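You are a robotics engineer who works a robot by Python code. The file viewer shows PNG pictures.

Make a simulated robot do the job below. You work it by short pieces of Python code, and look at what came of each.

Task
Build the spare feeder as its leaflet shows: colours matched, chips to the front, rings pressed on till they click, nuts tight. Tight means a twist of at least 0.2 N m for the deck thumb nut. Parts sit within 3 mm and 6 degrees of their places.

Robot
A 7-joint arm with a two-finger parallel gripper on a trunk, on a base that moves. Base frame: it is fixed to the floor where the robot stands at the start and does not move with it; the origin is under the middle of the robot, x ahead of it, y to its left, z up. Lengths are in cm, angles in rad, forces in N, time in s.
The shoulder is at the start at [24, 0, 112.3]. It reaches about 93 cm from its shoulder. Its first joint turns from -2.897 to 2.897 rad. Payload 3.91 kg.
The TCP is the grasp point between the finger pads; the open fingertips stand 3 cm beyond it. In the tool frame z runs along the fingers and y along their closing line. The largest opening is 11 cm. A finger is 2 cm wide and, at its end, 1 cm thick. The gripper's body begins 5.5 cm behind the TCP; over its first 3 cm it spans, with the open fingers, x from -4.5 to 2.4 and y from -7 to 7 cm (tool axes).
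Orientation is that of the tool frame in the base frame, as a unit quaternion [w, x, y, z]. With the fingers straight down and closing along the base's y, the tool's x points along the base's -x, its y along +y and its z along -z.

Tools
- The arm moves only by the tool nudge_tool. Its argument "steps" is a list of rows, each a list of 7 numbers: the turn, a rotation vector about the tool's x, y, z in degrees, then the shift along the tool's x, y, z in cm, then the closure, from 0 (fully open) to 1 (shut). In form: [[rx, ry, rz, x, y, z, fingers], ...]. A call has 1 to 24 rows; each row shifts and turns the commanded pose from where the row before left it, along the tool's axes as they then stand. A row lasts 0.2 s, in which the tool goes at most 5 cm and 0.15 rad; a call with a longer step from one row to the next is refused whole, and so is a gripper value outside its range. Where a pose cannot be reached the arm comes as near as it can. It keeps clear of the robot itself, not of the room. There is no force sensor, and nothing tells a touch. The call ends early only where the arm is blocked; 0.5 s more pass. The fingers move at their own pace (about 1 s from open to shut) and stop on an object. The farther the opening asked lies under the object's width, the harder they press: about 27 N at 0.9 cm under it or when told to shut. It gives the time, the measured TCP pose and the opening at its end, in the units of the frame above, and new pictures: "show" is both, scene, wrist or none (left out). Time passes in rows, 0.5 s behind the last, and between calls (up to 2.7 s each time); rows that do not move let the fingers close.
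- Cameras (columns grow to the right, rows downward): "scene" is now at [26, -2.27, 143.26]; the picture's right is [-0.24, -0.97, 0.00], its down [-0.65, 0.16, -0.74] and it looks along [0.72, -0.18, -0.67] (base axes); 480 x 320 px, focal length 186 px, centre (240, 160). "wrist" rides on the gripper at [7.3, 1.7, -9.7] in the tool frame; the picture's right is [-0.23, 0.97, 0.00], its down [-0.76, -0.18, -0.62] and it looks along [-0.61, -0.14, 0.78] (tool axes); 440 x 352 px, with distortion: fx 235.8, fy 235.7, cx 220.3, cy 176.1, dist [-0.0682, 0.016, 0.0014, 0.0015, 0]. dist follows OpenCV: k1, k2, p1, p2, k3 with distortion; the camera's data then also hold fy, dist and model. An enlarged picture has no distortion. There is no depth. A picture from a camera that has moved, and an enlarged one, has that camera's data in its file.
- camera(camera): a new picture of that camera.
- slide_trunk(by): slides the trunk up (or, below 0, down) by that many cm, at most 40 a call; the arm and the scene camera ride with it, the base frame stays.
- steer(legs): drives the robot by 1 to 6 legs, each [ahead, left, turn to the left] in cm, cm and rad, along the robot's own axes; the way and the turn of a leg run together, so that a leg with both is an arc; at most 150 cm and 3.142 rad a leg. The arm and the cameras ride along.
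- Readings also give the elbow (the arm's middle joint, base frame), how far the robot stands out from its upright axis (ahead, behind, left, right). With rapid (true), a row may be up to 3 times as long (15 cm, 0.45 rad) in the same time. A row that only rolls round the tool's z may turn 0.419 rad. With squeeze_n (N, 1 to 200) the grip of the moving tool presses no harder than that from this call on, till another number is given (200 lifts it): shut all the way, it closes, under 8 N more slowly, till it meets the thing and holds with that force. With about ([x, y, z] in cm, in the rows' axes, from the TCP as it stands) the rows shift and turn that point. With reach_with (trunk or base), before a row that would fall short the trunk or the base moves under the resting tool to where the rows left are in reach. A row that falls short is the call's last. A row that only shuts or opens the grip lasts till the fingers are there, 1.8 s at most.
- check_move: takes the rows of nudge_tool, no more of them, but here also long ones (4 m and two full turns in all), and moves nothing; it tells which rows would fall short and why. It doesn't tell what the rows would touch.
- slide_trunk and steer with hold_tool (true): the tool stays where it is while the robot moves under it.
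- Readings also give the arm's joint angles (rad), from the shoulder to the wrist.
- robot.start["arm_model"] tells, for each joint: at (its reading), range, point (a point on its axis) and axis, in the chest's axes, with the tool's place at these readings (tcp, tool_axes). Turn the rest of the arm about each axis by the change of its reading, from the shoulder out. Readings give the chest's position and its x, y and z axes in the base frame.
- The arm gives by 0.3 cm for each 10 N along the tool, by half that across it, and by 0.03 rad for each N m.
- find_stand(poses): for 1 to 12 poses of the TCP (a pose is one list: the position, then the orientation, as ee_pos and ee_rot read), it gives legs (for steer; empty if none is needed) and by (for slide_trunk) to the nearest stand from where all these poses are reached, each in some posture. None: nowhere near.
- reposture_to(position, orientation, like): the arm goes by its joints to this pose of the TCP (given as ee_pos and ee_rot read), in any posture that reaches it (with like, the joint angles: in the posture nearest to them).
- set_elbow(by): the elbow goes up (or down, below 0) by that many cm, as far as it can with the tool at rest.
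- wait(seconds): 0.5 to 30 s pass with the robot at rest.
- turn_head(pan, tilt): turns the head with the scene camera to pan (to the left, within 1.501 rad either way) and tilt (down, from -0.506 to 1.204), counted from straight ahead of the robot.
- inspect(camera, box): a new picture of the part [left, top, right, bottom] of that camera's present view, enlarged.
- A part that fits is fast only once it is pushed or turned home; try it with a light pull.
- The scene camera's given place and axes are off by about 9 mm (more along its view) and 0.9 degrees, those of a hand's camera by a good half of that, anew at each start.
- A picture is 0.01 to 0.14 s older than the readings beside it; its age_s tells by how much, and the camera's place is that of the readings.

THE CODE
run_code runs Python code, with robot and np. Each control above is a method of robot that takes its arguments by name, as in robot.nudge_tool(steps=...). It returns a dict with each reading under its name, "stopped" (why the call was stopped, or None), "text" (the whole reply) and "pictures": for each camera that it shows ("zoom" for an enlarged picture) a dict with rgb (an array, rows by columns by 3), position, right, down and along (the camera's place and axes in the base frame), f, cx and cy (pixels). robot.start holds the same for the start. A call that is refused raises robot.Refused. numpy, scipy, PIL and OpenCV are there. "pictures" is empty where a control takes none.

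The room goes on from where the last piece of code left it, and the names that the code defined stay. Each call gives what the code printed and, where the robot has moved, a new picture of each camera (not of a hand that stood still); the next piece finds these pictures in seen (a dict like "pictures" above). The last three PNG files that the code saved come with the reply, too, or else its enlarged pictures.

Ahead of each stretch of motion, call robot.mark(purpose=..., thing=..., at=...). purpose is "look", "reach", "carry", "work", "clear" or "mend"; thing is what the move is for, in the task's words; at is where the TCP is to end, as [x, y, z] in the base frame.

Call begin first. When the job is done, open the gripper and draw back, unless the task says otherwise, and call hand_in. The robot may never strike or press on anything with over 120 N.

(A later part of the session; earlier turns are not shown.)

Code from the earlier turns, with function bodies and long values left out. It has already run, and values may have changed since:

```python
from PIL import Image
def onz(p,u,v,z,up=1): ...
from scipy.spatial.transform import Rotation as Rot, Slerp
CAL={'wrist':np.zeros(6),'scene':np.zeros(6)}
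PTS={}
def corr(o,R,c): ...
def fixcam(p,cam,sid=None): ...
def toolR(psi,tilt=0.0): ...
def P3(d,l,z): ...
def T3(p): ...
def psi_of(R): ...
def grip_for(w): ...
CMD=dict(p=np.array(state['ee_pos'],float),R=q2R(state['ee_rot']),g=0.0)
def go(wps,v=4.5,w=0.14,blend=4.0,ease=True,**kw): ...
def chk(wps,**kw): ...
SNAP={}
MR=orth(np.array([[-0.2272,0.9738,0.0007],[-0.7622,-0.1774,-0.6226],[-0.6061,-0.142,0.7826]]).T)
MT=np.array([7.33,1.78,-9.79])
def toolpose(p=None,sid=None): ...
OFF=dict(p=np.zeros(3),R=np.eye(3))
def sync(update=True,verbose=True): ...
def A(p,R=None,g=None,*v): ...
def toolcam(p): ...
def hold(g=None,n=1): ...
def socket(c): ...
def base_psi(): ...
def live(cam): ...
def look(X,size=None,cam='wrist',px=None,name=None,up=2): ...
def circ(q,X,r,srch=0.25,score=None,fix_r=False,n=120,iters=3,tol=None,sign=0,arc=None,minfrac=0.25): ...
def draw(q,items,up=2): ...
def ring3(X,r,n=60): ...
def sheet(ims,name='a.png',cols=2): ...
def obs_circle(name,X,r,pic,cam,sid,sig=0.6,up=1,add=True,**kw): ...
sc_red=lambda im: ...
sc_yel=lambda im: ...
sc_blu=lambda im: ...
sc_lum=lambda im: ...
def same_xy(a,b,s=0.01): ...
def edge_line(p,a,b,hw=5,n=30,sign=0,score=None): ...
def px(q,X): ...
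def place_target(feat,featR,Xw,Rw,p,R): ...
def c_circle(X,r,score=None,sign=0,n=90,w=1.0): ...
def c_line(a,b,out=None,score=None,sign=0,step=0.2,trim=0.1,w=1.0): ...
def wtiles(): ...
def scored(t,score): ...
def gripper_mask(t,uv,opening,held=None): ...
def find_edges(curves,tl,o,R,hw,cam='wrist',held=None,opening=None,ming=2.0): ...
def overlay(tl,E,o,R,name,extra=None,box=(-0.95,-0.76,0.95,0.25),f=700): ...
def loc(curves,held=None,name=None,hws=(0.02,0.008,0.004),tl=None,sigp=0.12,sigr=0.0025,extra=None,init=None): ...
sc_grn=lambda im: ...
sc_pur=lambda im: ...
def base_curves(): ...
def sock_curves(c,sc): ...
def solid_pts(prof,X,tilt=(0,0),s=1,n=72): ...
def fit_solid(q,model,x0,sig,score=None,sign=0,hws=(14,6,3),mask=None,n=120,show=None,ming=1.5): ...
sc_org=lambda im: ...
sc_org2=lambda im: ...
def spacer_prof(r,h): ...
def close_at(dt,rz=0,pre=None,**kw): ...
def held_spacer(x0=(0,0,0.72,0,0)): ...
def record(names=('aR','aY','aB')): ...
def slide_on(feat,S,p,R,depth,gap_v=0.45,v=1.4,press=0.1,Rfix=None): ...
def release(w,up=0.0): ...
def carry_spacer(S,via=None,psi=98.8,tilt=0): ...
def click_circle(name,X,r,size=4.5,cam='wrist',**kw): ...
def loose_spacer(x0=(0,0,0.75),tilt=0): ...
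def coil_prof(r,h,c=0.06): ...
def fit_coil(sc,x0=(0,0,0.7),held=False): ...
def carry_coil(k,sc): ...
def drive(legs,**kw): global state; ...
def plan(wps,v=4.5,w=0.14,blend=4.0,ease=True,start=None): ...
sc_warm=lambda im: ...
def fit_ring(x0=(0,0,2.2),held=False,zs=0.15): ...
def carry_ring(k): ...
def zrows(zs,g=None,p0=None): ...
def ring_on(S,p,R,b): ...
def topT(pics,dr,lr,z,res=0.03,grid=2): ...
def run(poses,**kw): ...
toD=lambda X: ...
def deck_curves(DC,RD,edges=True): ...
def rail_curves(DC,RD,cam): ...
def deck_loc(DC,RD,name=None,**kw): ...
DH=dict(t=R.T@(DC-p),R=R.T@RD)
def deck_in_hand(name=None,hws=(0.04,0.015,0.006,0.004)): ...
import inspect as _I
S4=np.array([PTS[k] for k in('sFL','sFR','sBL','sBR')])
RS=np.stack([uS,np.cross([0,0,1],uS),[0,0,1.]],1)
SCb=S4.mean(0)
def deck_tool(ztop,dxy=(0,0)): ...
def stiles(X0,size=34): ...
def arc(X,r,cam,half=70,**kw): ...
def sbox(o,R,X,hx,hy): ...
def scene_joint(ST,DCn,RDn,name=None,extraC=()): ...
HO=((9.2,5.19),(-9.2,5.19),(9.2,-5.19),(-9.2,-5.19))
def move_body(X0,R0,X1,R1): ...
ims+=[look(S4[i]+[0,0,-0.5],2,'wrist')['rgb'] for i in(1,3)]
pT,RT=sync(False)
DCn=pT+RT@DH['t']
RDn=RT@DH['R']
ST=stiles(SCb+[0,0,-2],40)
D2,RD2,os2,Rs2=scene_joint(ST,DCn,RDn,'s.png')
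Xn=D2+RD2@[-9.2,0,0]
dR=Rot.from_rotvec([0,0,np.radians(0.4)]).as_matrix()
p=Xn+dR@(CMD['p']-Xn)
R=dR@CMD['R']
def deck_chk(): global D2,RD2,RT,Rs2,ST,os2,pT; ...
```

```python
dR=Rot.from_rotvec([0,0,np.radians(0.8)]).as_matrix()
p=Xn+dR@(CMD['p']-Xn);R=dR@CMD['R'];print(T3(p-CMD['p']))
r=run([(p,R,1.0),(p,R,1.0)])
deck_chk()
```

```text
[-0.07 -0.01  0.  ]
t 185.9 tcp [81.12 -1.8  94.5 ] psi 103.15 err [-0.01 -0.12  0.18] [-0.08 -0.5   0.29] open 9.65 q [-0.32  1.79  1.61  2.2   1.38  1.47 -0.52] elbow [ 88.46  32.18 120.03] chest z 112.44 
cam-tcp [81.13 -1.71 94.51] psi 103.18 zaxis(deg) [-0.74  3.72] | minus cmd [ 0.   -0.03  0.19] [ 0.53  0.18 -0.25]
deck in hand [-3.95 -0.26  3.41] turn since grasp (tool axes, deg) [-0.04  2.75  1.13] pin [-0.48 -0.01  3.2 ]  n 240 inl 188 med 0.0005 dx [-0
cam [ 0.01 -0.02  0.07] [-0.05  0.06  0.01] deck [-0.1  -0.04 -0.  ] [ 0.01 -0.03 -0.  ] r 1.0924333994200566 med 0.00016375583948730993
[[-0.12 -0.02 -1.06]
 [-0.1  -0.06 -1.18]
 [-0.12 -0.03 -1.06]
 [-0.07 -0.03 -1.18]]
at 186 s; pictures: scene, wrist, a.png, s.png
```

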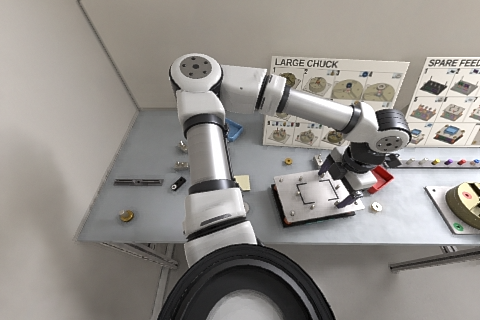

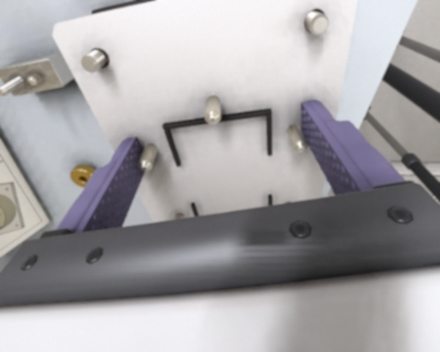

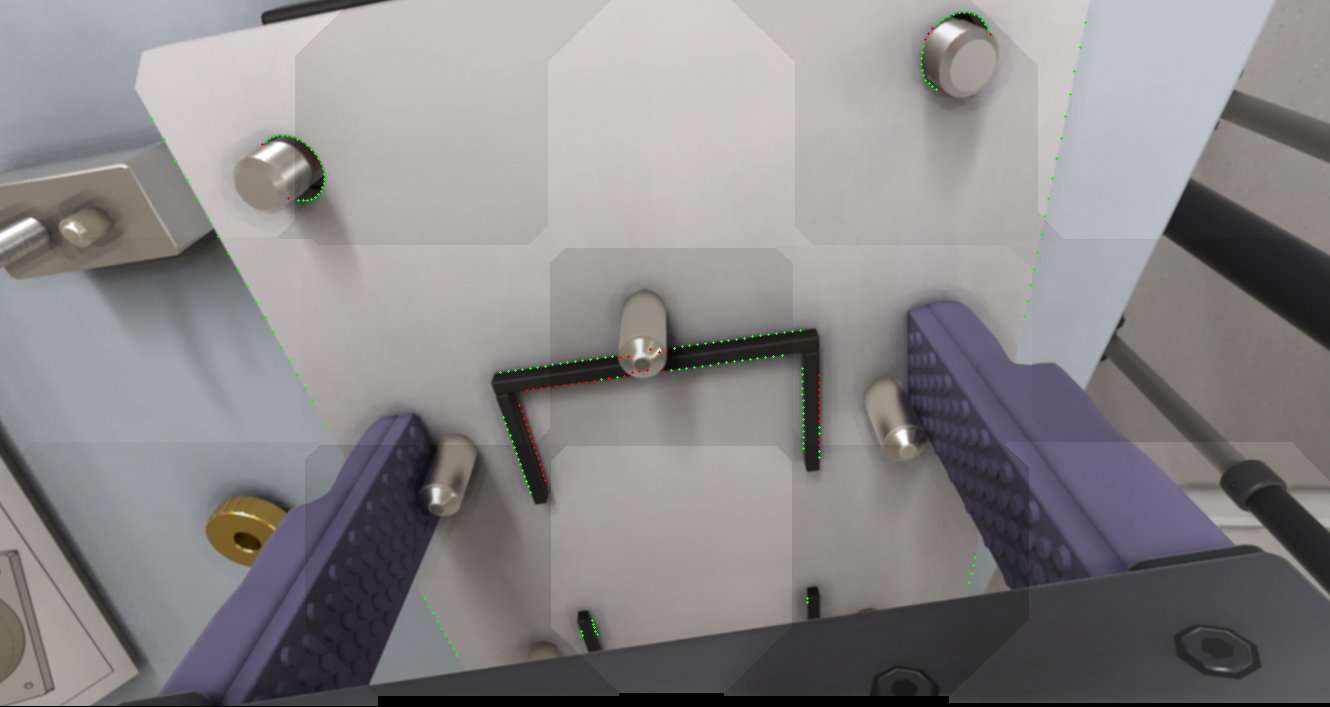

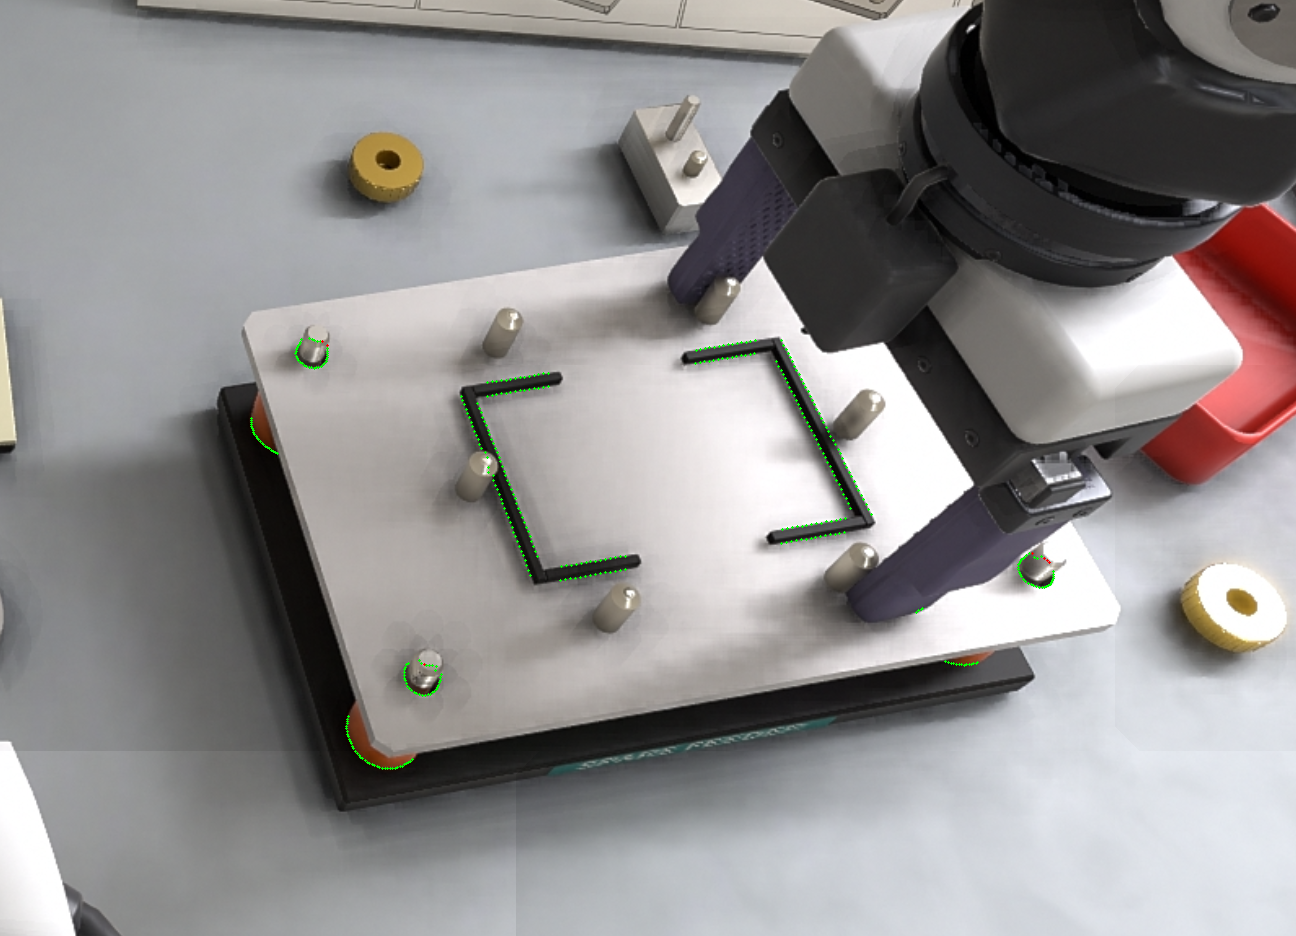

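```python
def withcam(t,o,R):
    q=dict(t);q.update(position=o,right=R[:,0],down=R[:,1],along=R[:,2]);return q
zc=look(P3(76,-17.5,86.4),3,'scene');zb=look(PTS['nutB'],3,'scene')
ims=[]
for z,X in((zc,None),(zb,PTS['nutB'])):
    q=withcam(z,os2,Rs2);im=z['rgb'].astype(float)
    if X is None:
        m=(im[...,0]-im[...,2]>60)&(im[...,1]-im[...,2]>45);ys,xs=np.nonzero(m);k=np.hypot(xs-240,ys-160)<90;X=onz(q,xs[k].mean(),ys[k].mean(),86.2);X[2]=86.4
    Xc,rc,e,fr=circ(q,X,0.44,srch=0.35);print(T3(Xc),rc,fr)
    X2,r2,e2,fr=circ(q,Xc,1.3,srch=0.2);print(T3(X2),r2,fr)
    u,v=px(q,Xc).astype(int);ims.append(draw(q,[(e,(0,255,0)),(e2,(255,0,255))],6)[(v-45)*6:(v+55)*6,(u-50)*6:(u+50)*6])
    if z is zc:PTS['nutC']=Xc
sheet(ims,'b.png')
print(list(SNAP.keys())[-8:])
```

```text
[ 77.42 -15.95  86.4 ] 0.4439232327279005 0.375
[ 77.23 -16.16  86.4 ] 1.2881680334025907 0.5333333333333333
[94.88  7.06 86.42] 0.4382920179025402 1.0
[94.89  7.07 86.42] 1.2821931570164085 0.9
['w100', 'w101', 'w102', 'w103', 'w104', 'w105', 'w106', 'w107']
at 186 s; pictures: b.png
```

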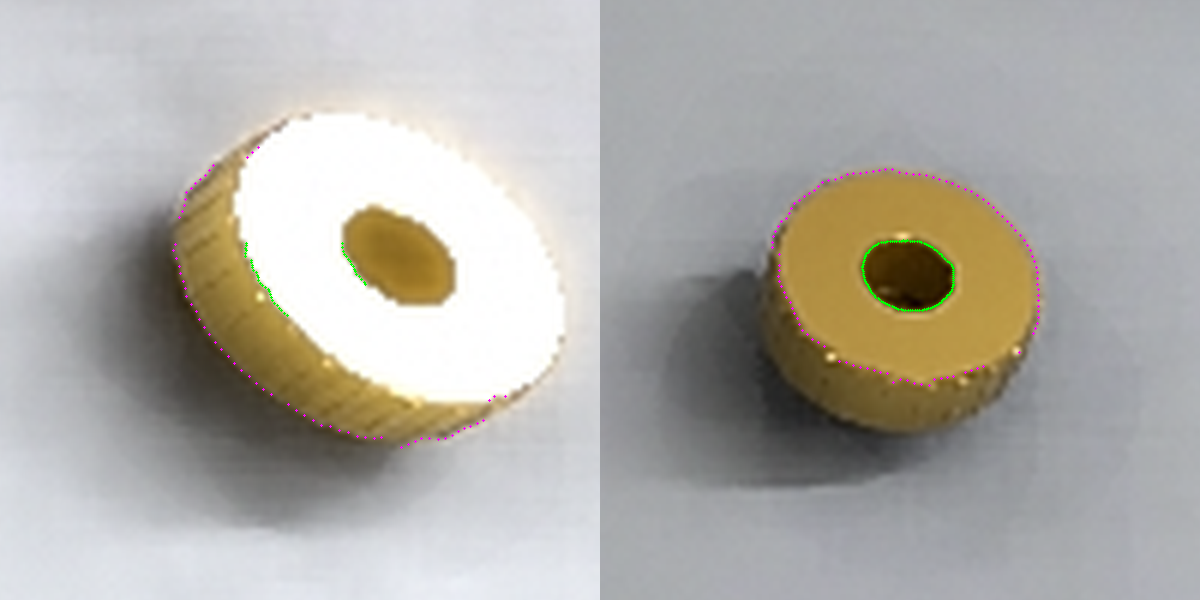

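```python
q=withcam(zc,os2,Rs2);u,v=px(q,PTS['nutC']).astype(int)
X=onz(q,u-50+400/6-0.5,v-45+255/6-0.5,86.42);Xc,rc,e,fr=circ(q,X,0.44,srch=0.2);print(T3(Xc),rc,fr);PTS['nutC']=Xc
OFF['p']=P3(-0.25,-0.05,0.15);OFF['R']=Rot.from_rotvec(P3(np.radians(0.1),np.radians(0.2),0)).as_matrix()
robot.mark(purpose='clear',thing='deck',at=[float(x) for x in CMD['p']+[0,0,3.5]])
release(10.7)
hC=np.r_[PTS['nutC'][:2],91.8]
robot.mark(purpose='reach',thing='deck thumb nut',at=[float(x) for x in np.r_[PTS['nutC'][:2],88.5]])
wps=[(CMD['p']+[0,0,4.0],CMD['R'],None,2.2),A(np.r_[PTS['nutC'][:2],98.3],toolR(150),grip_for(4.4),3.5),A(hC,toolR(168),None,3.0)]
ps=plan(wps,blend=2.5)
for p,R,g in ps:print(T3(p),'%.0f %.2f'%(psi_of(R),g))
chk(wps,blend=2.5)
```

```text
[ 77.54 -16.78  86.42] 0.4365655097781115 1.0
t 186.7 tcp [80.98 -1.87 94.4 ] psi 103.39 err [-0.15 -0.19  0.08] [-0.22 -0.01  0.05] open 10.68 q [-0.33  1.79  1.61  2.2   1.39  1.46 -0.52] elbow [ 88.19  32.37 120.27] chest z 112.46 
[81.13 -1.68 95.38] 103 0.03
[81.08 -1.92 97.48] 103 0.03
[80.68 -3.7  98.29] 110 0.60
[80.12 -6.21 98.27] 117 0.60
[79.57 -8.72 98.24] 125 0.60
[ 79.01 -11.23  98.21] 133 0.60
[ 78.45 -13.74  98.18] 141 0.60
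[ 77.98 -15.86  97.75] 149 0.60
[ 77.79 -16.72  95.86] 156 0.60
[ 77.79 -16.73  93.06] 164 0.60
[ 77.79 -16.73  91.65] 168 0.60
every row is in reach
at 187 s; pictures: scene, wrist
```

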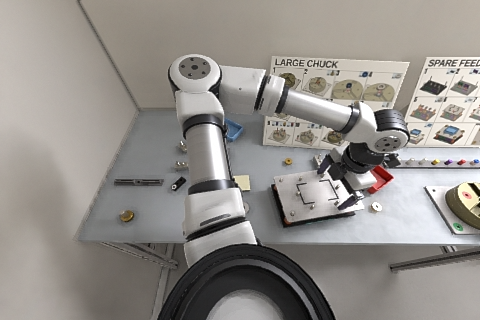

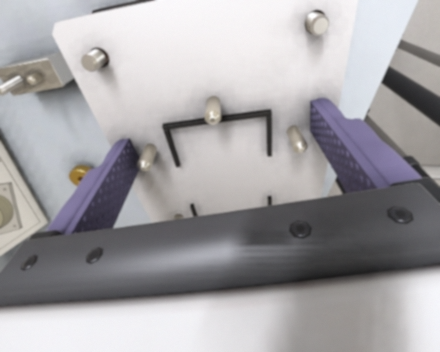

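```python
r=go(wps,blend=2.5)
pT,RT=sync(True)
def nut_tool(X,name='b.png',size=4):
    """X: guess of the nut's top centre in the tool frame"""
    p,R=toolpose();z=look(p+R@np.array(X),size,'wrist');q=toolcam(z)
    Xc,rc,e,fr=circ(q,X,0.44,srch=0.3);X2,r2,e2,fr2=circ(q,Xc,1.28,srch=0.15)
    print('hole',Xc,'%.3f %.2f'%(rc,fr),'rim',X2,'%.3f %.2f'%(r2,fr2));Image.fromarray(draw(q,[(e,(0,255,0)),(e2,(255,0,255))],2)).save(name);return q,Xc,rc,X2,r2
Xg=RT.T@(PTS['nutC']-pT);print(Xg)
q,Xc,rc,X2,r2=nut_tool(Xg)
ST=stiles(SCb+[0,0,-2],40);D3,RD3,os2,Rs2=scene_joint(ST,np.r_[D2[:2],91.33],Rot.from_rotvec([0,0,0]).as_matrix()@RS,'s.png')
print(np.array([T3(D3+RD3@[a,b,0]-s) for (a,b),s in zip(HO,S4)]))
```

```text
t 189.3 tcp [ 77.68 -16.75  91.75] psi 168.08 err [-0.11 -0.02  0.1 ] [ 0.21 -0.5  -0.08] open 4.37 q [ 0.12  1.83  1.78  1.9   1.38  1.3  -1.76] elbow [ 88.09  16.93 121.13] chest z 112.58 
cam-tcp [ 77.46 -16.63  91.75] psi 168.19 zaxis(deg) [-0.25  0.12] | minus cmd [-0.33  0.09  0.1 ] [0.22 0.45 0.19]
[0.13 0.13 5.33]
hole [-0.03  0.13  5.33] 0.462 0.78 rim [-0.    0.12  5.33] 1.277 0.60
cam [-0.04 -0.01  0.05] [-0.03  0.1  -0.02] deck [ 0.03 -0.01  0.02] [ 0.12 -0.05  0.01] r 1.0825655604160116 med 0.00015672494543782868
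[[-0.08 -0.02 -1.13]
 [-0.09 -0.06 -1.17]
 [-0.08 -0.04 -1.12]
 [-0.05 -0.04 -1.16]]
at 189 s; pictures: scene, wrist, b.png, s.png
```

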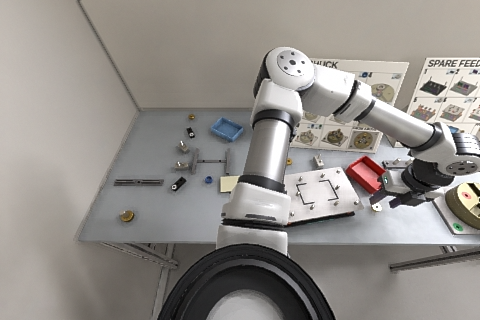

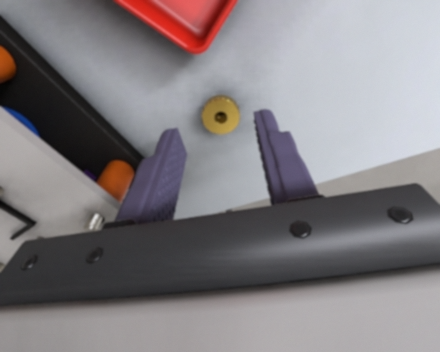

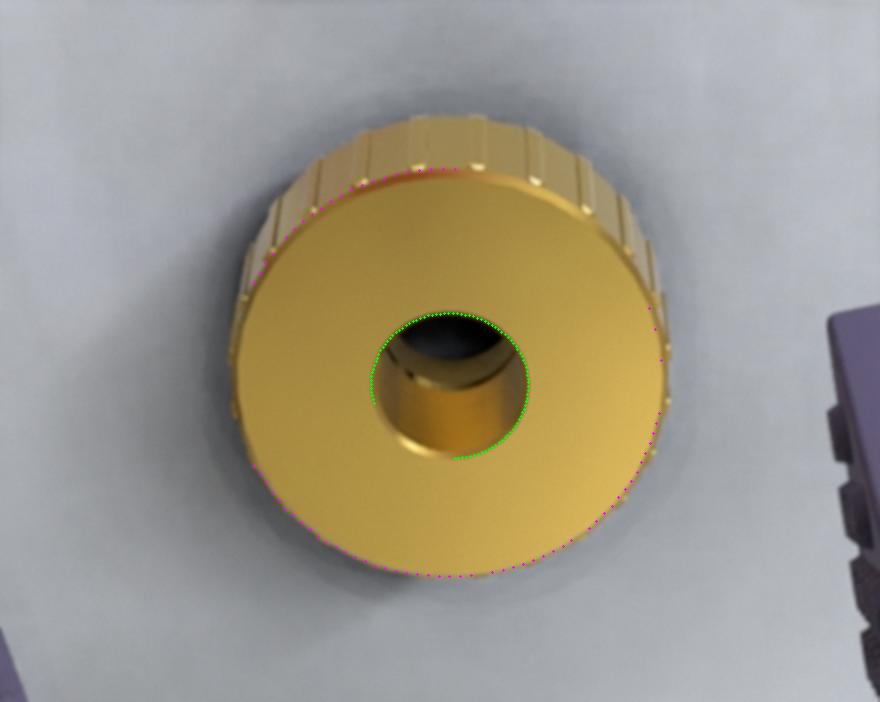

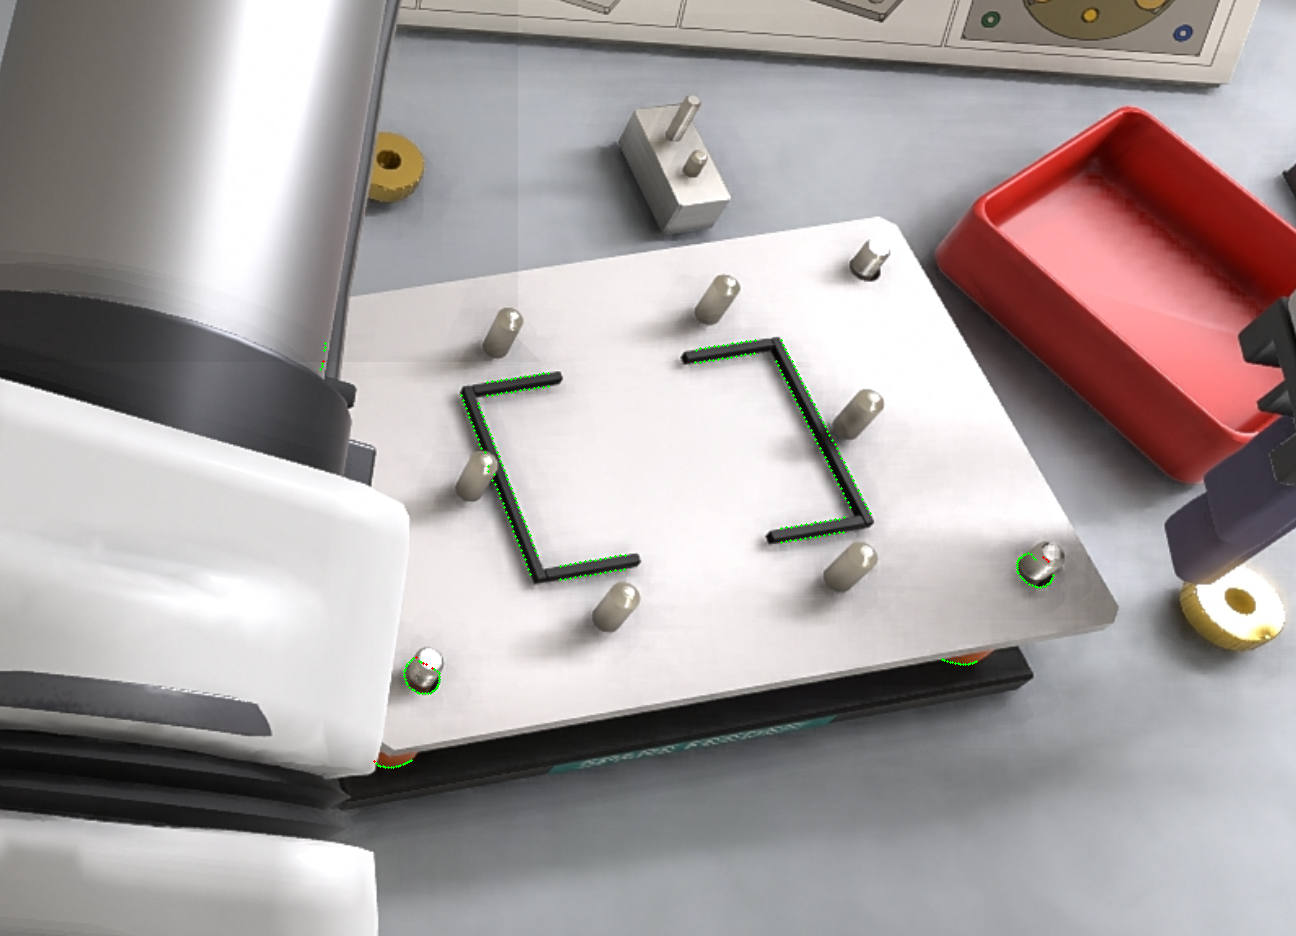

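```python
r=close_at((-0.02,0.125,3.22),0,pre=None) if 'None' in str(_I.signature(close_at)) else close_at((-0.02,0.125,3.22),0)
pT,RT=sync(False)
q,Xc,rc,X2,r2=nut_tool([0,0,2.1])
```

```text
t 191.6 tcp [ 77.58 -16.8   88.39] psi 168.08 err [-0.17  0.05 -0.04] [ 0.06 -0.22 -0.08] open 2.44 q [ 0.14  1.79  1.83  1.89  1.43  1.26 -1.77] elbow [ 88.17  15.73 119.46] chest z 112.56 
cam-tcp [ 77.52 -16.72  88.55] psi 168.06 zaxis(deg) [-0.15  0.18] | minus cmd [-0.23  0.13  0.12] [0.28 0.35 0.06]
hole [0.03 0.01 2.1 ] 0.462 0.72 rim [0.02 0.01 2.1 ] 1.250 0.73
at 192 s; pictures: scene, wrist, b.png
```

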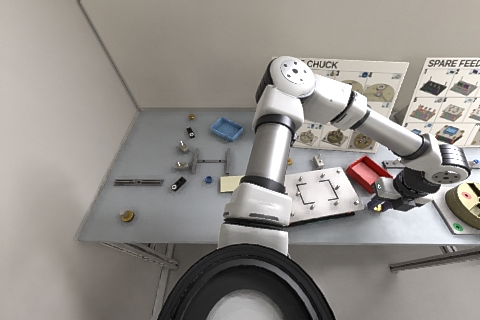

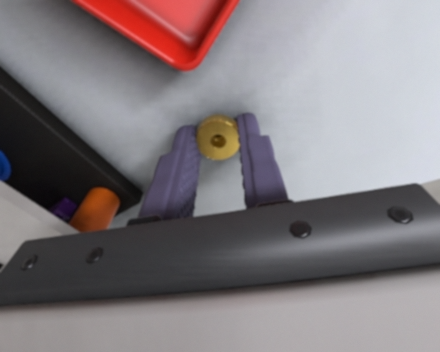

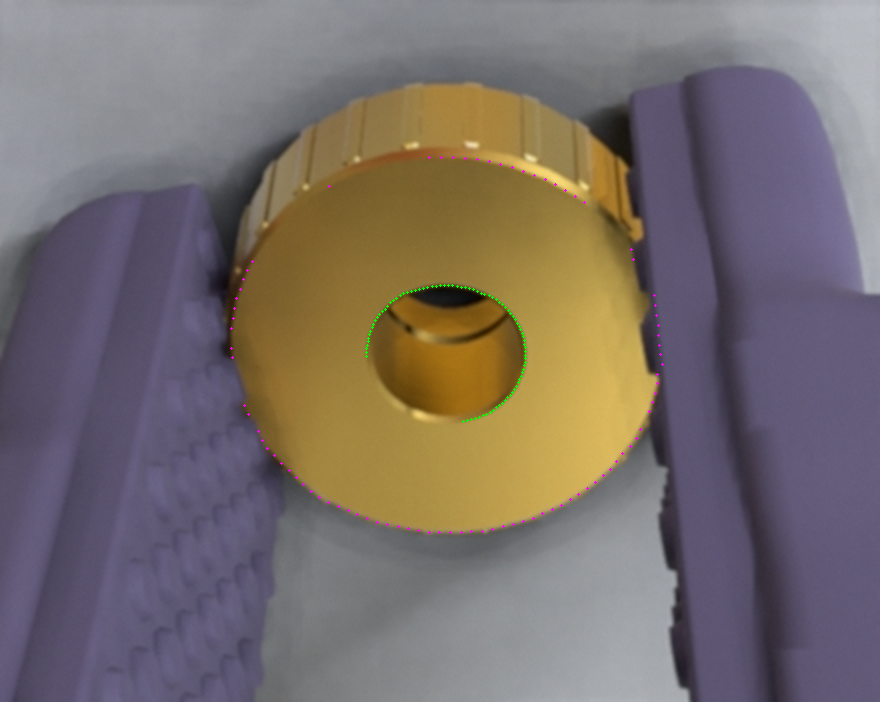

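```python
# deck against the studs, from the stored wrist tiles
tl=SNAP['w107']['tiles'];o,Rm=corr(MT,MR,CAL['wrist']);od=DH['R'].T@(o-DH['t']);Rd=DH['R'].T@Rm
for a,b in((-9.2,5.19),(-9.2,-5.19)):
    X=np.array([a,b,1.16]);best=max(tl,key=lambda t:(lambda uv:min(uv[0],uv[1],440-uv[0],352-uv[1]))(px(withcam(t,od,Rd),X)))
    Xc,rc,e,fr=circ(withcam(best,od,Rd),X,0.3,srch=0.14);print('stud-hole in deck axes',Xc-X,rc,fr,' hole-stud in table',T3(RS@(X-Xc)))
NH=np.array([0.025,0.01,2.1]);NL=1.45
def nut_pose(S,psi,gap):
    R=toolR(psi);return S+[0,0,gap+NL]-R@NH,R
OFF['p']=P3(-0.25,0.05,0.1);OFF['R']=Rot.from_rotvec(P3(np.radians(0.2),np.radians(0.35),0)).as_matrix()
S=PTS['sFR'];pS,RSt=nut_pose(S,225,0.55)
robot.mark(purpose='carry',thing='deck thumb nut',at=[float(x) for x in nut_pose(S,225,-0.5)[0]])
wps=[A(np.r_[PTS['nutC'][:2],98.0],toolR(196),None,3.0),A(pS+[0,0,1.6],toolR(220),None,3.0),A(pS,RSt,None,1.2)]
chk(wps,blend=3)
for p,R,g in plan(wps,blend=3):print(T3(p),'%.0f'%psi_of(R))
```

```text
stud-hole in deck axes [-0.03 -0.12  0.  ] 0.2946573173665203 0.875  hole-stud in table [-0.12  0.01  0.  ]
stud-hole in deck axes [-0.03 -0.08  0.  ] 0.29452076799040655 0.5166666666666667  hole-stud in table [-0.08  0.02  0.  ]
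every row is in reach
[ 77.76 -16.85  89.75] 172
[ 77.77 -16.84  92.38] 180
[ 77.78 -16.83  95.01] -173
[ 77.73 -16.21  97.03] -165
[ 77.55 -14.1   97.95] -157
[ 77.3  -11.21  98.01] -149
[77.04 -8.31 98.07] -142
[76.98 -7.53 97.07] -137
[76.98 -7.53 96.49] -135
at 192 s; pictures: scene, wrist
```

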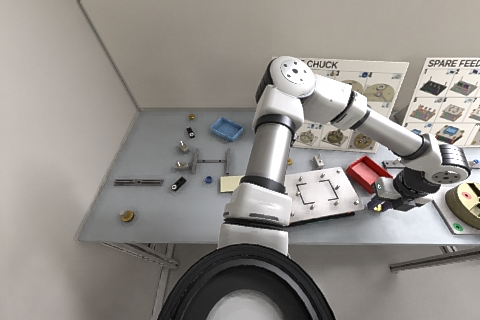

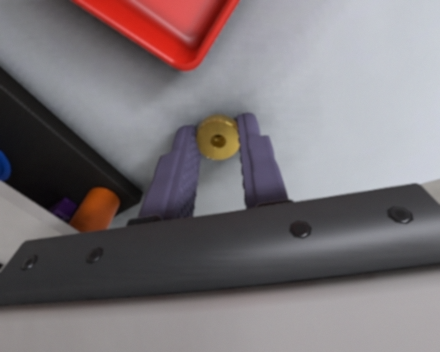

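```python
r=go(wps,blend=3)
DK=np.r_[(SCb+P3(-0.085,0.0,0))[:2],91.33]
def deck_feats():
    cam=fixcam(wtiles()[0],'wrist')['position'];W=lambda u,v,z=0:DK+RS@np.array([u,v,z]);c=RS.T@(cam-DK)
    C=rail_curves(DK,RS,cam)
    for s in(1,-1):
        if c[1]*s<6.9:C.append(c_line(W(-10.3,6.98*s),W(10.3,6.98*s),out=RS[:,1]*s,step=0.3,w=0.6))
        if c[0]*s<10.9:C.append(c_line(W(11*s,-6.3),W(11*s,6.3),out=RS[:,0]*s,step=0.3,w=0.4))
    for k in FREE:C.append(c_circle(PTS[k],0.295,None,0,n=30))
    return C
FREE=['sFL','sBL','sBR']
sync(False)
q,Xc,rc,X2,r2=nut_tool([0,0,2.1])
pT,RT=loc(deck_feats(),name='a.png')
print('nut-stud',T3(pT+RT@(NH+[0,0,NL])-S))
z=look(S,6,'scene',name='s.png',up=2)
```

```text
t 193.8 tcp [76.81 -7.73 96.71] psi -134.77 err [-0.17 -0.2   0.22] [ 0.5  -0.08 -0.23] open 2.44 q [-0.16  1.9   1.61  2.17  1.31  1.36 -2.77] elbow [ 88.14  26.26 124.36] chest z 112.49 
cam-tcp [76.72 -7.52 96.8 ] psi -134.92 zaxis(deg) [-0.14 -0.07] | minus cmd [-0.26  0.02  0.31] [0.13 0.5  0.08]
hole [0.02 0.01 2.1 ] 0.460 0.99 rim [0.01 0.01 2.1 ] 1.255 0.62
loc: tcp [76.89 -7.58 96.71] psi -134.93 z [-0.1  -0.09] | -cmd [-0.09 -0.05  0.22] [0.11 0.45 0.07] | n 149 inl 114 med 0.0006 dx [ 0.14 -0.13  0.01] [0.03 0.02 0.03]
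nut-stud [ 0.16 -0.11  0.67]
at 194 s; pictures: scene, wrist, b.png, a.png, s.png
```

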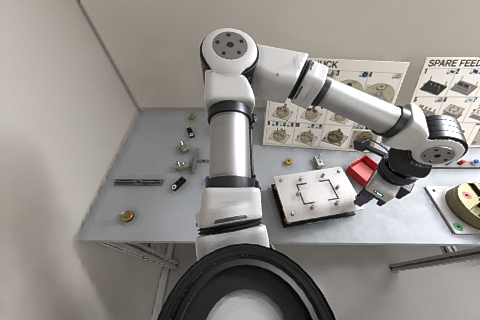

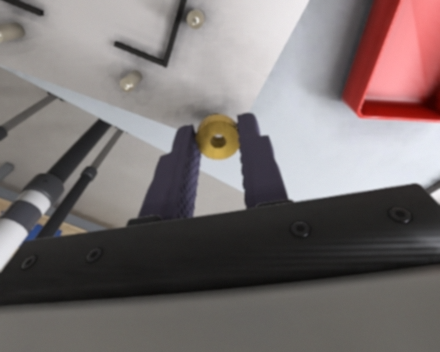

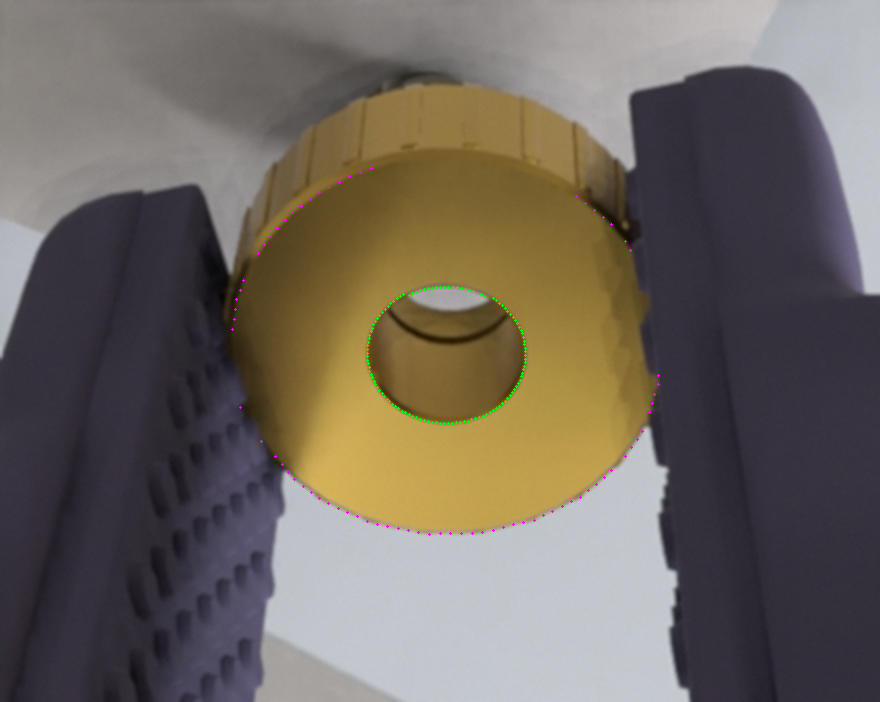

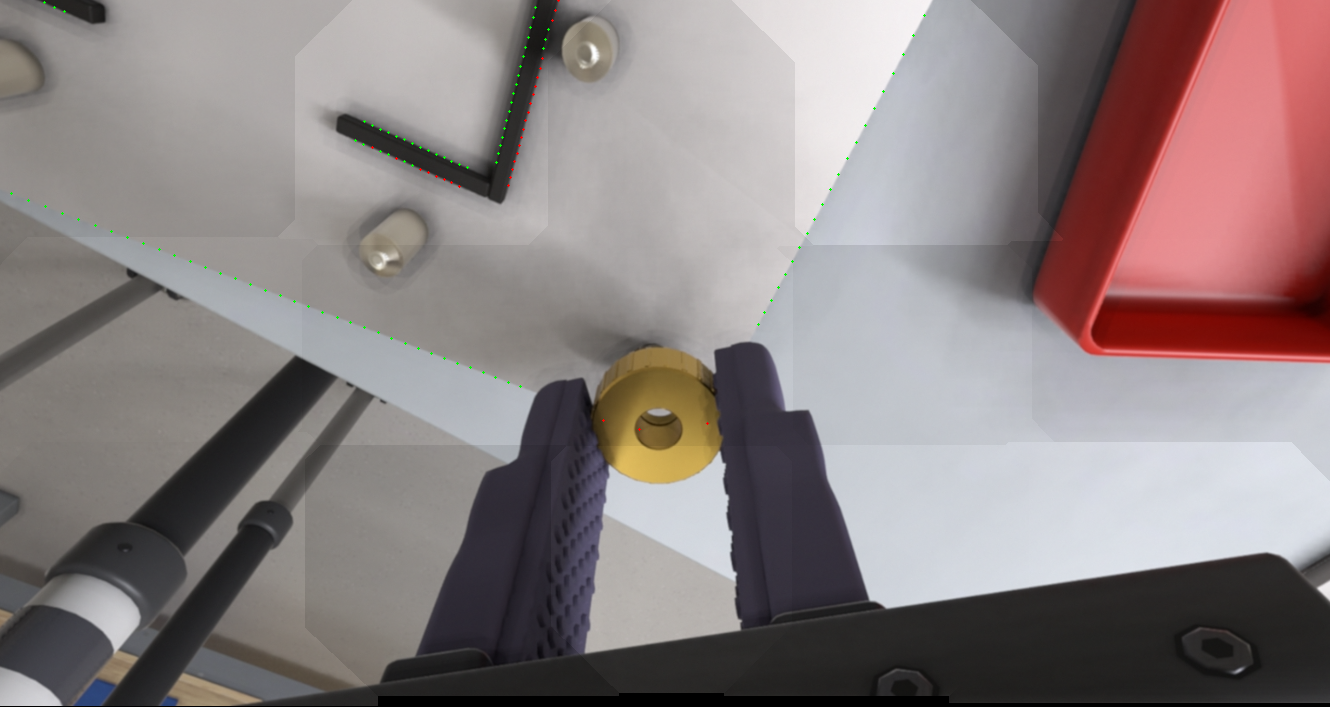

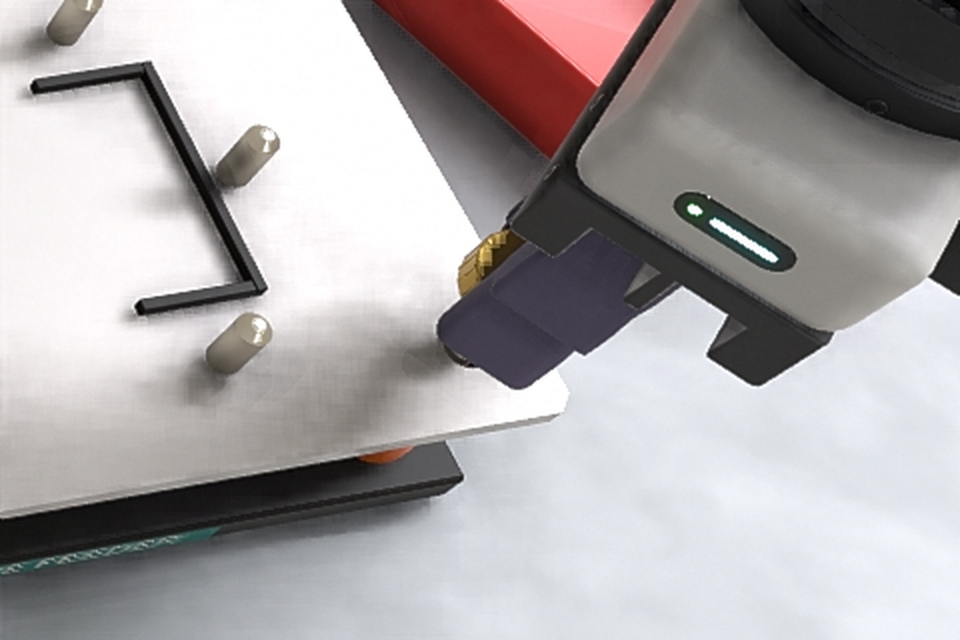

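```python
def nut_err(name='a.png'):
    global pT,RT
    pT,RT=loc(deck_feats(),name=name);e=pT+RT@(NH+[0,0,NL])-S;print('nut-stud',T3(e));return e
e=pT+RT@(NH+[0,0,NL])-S
r=go([(CMD['p']-e+[0,0,0.2],None,None)],v=0.5)
e=nut_err()
```

```text
t 194.6 tcp [76.78 -7.42 96.34] psi -134.91 err [-0.04  0.    0.32] [ 0.5  -0.08 -0.09] open 2.44 q [-0.16  1.9   1.62  2.18  1.32  1.35 -2.77] elbow [ 88.18  26.17 123.95] chest z 112.48 
loc: tcp [76.76 -7.47 96.23] psi -134.97 z [-0.1   0.07] | -cmd [-0.07 -0.05  0.21] [0.27 0.45 0.03] | n 146 inl 102 med 0.0003 dx [ 0.07 -0.1  -0.06] [0.03 0.01 0.03]
nut-stud [0.02 0.02 0.19]
at 195 s; pictures: scene, wrist, a.png
```

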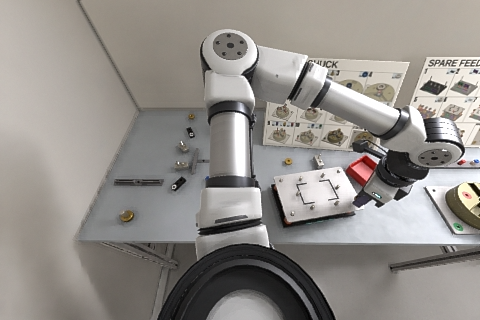

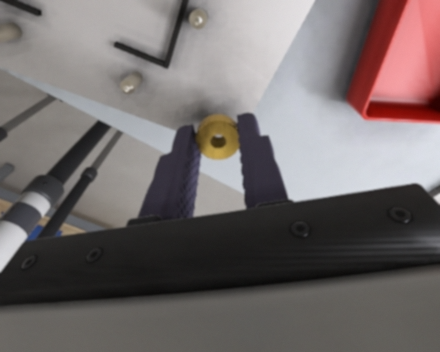

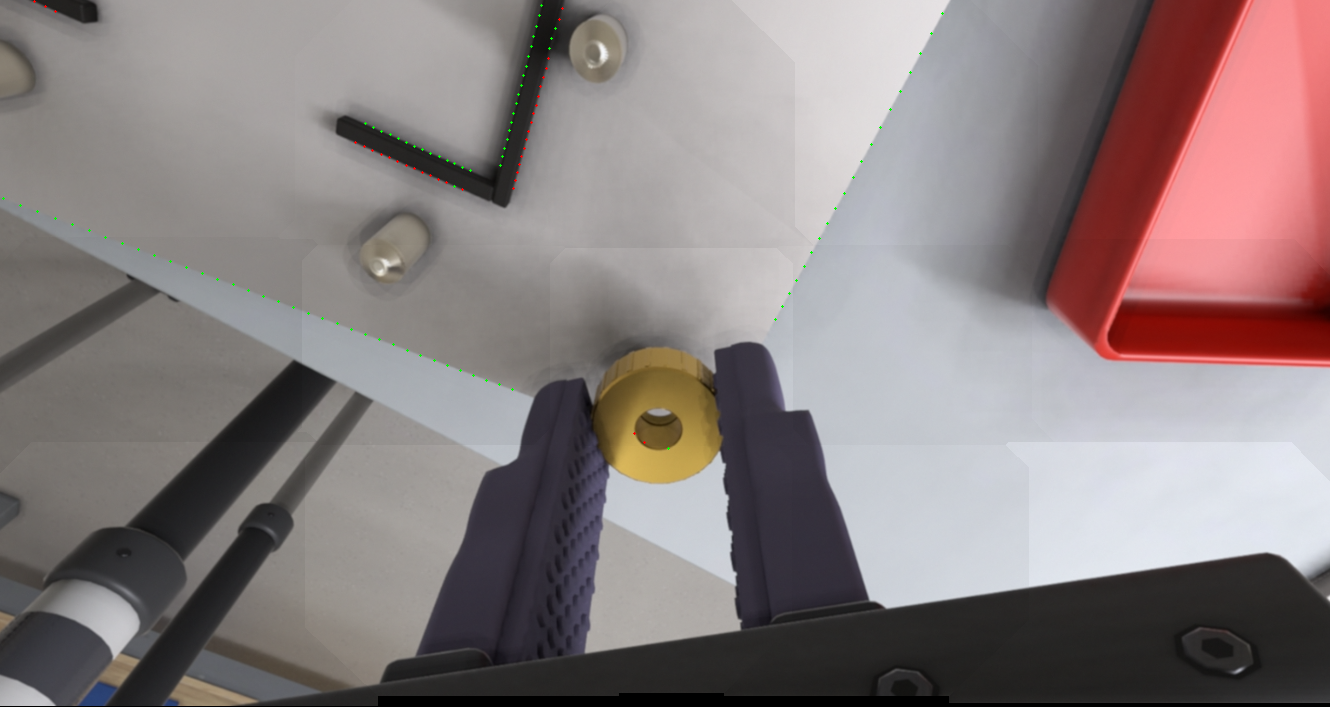

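```python
z0cmd=CMD['p'][2]-e[2]
r=go([(CMD['p']-e+[0,0,-0.7],None,None)],v=0.4)
e=nut_err();print('cmd depth',CMD['p'][2]-z0cmd)
q,Xc,rc,X2,r2=nut_tool([0,0,2.1])
```

```text
t 195.7 tcp [76.81 -7.59 95.36] psi -134.91 err [ 0.01 -0.15  0.23] [ 0.39 -0.11 -0.09] open 2.44 q [-0.15  1.89  1.64  2.18  1.35  1.34 -2.78] elbow [ 88.2   26.01 123.57] chest z 112.49 
loc: tcp [76.8  -7.5  95.47] psi -134.94 z [ 0.09 -0.07] | -cmd [ 0.01 -0.07  0.34] [0.13 0.26 0.06] | n 138 inl 77 med 0.0005 dx [-0.   -0.26  0.  ] [0.09 0.01 0.01]
nut-stud [ 0.08 -0.03 -0.57]
cmd depth -0.7000000000000028
hole [0.04 0.02 2.1 ] 0.459 1.00 rim [0.02 0.02 2.1 ] 1.254 0.66
at 196 s; pictures: scene, wrist, a.png, b.png
```

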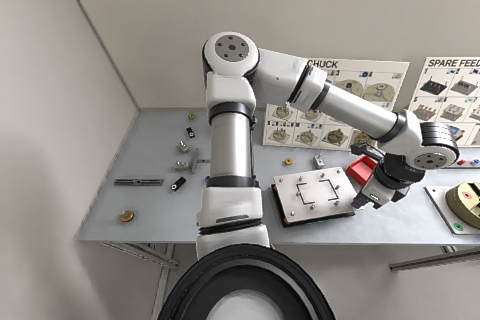

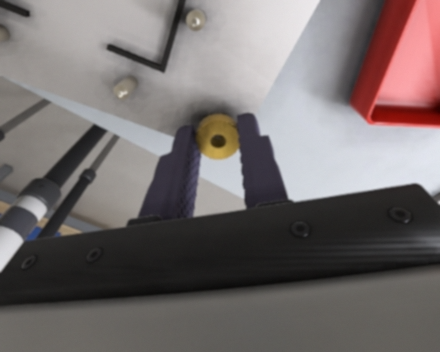

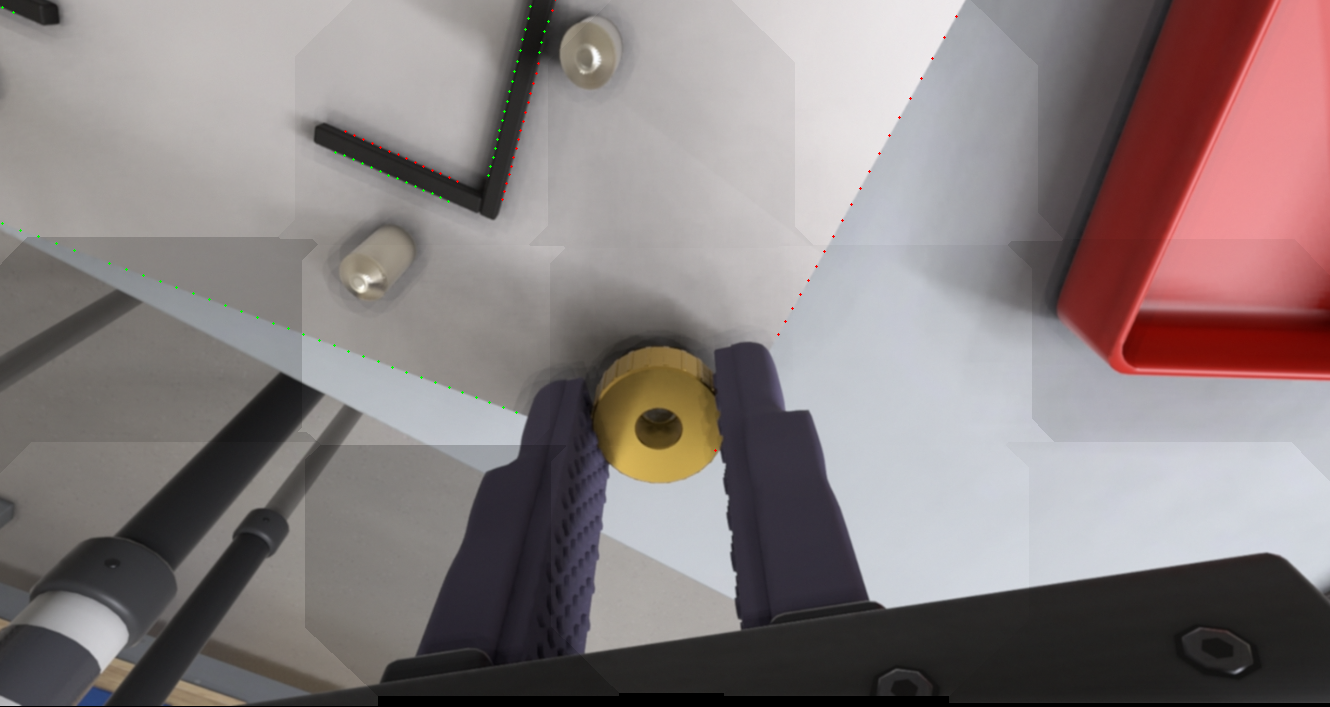

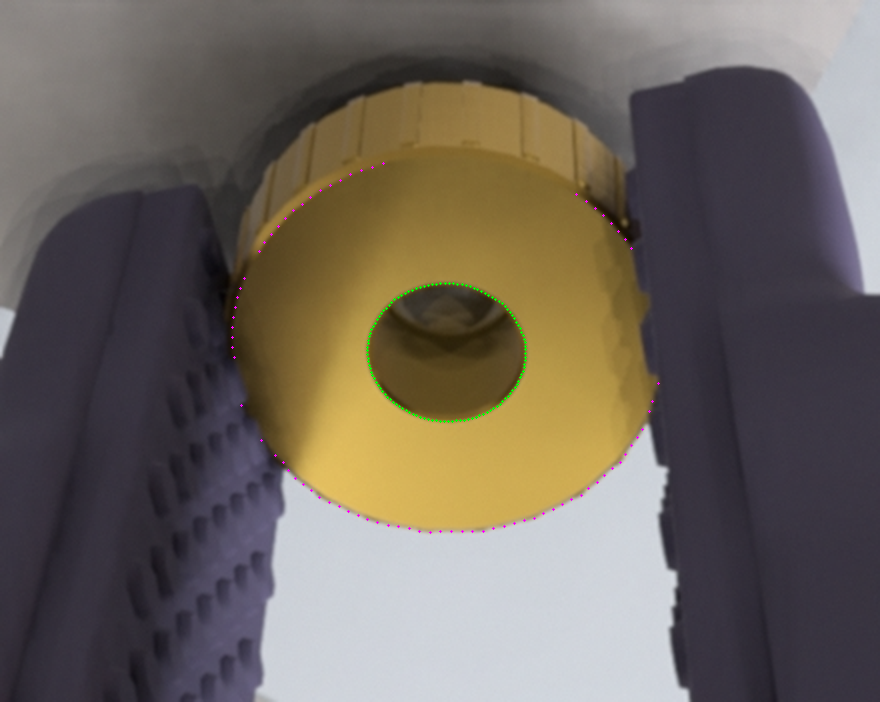

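```python
robot.mark(purpose='work',thing='deck thumb nut',at=[float(x) for x in nut_pose(S,225,-1.15)[0]])
q_prev=q
r=go([(CMD['p']+[0,0,-0.27],None,None)],v=0.4)
e=nut_err();print('cmd depth',CMD['p'][2]-z0cmd)
q,Xc,rc,X2,r2=nut_tool([0,0,2.1])
def bore(q,Xc,up=6):
    u,v=px(q,Xc).astype(int);im=q['rgb'][v-50:v+50,u-50:u+50].astype(float);im=np.clip((im/255)**0.6*300,0,255).astype(np.uint8)
    return np.array(Image.fromarray(im).resize((100*up,100*up),Image.LANCZOS))
sheet([bore(q_prev,Xc),bore(q,Xc)],'b.png')
```

```text
t 196.1 tcp [76.8  -7.58 95.36] psi -135.02 err [ 0.   -0.15  0.5 ] [ 0.16 -0.15  0.02] open 2.44 q [-0.15  1.89  1.64  2.19  1.35  1.33 -2.78] elbow [ 88.04  26.   123.3 ] chest z 112.5 
loc: tcp [76.8  -7.49 95.47] psi -135.02 z [ 0.18 -0.2 ] | -cmd [-0.   -0.06  0.61] [-0.    0.17 -0.02] | n 138 inl 78 med 0.0006 dx [-0.   -0.26 -0.  ] [0.09 0.01 0.  ]
nut-stud [ 0.08 -0.03 -0.57]
cmd depth -0.9699999999999989
hole [0.03 0.02 2.1 ] 0.459 1.00 rim [0.02 0.02 2.1 ] 1.255 0.67
at 196 s; pictures: scene, wrist, a.png, b.png
```

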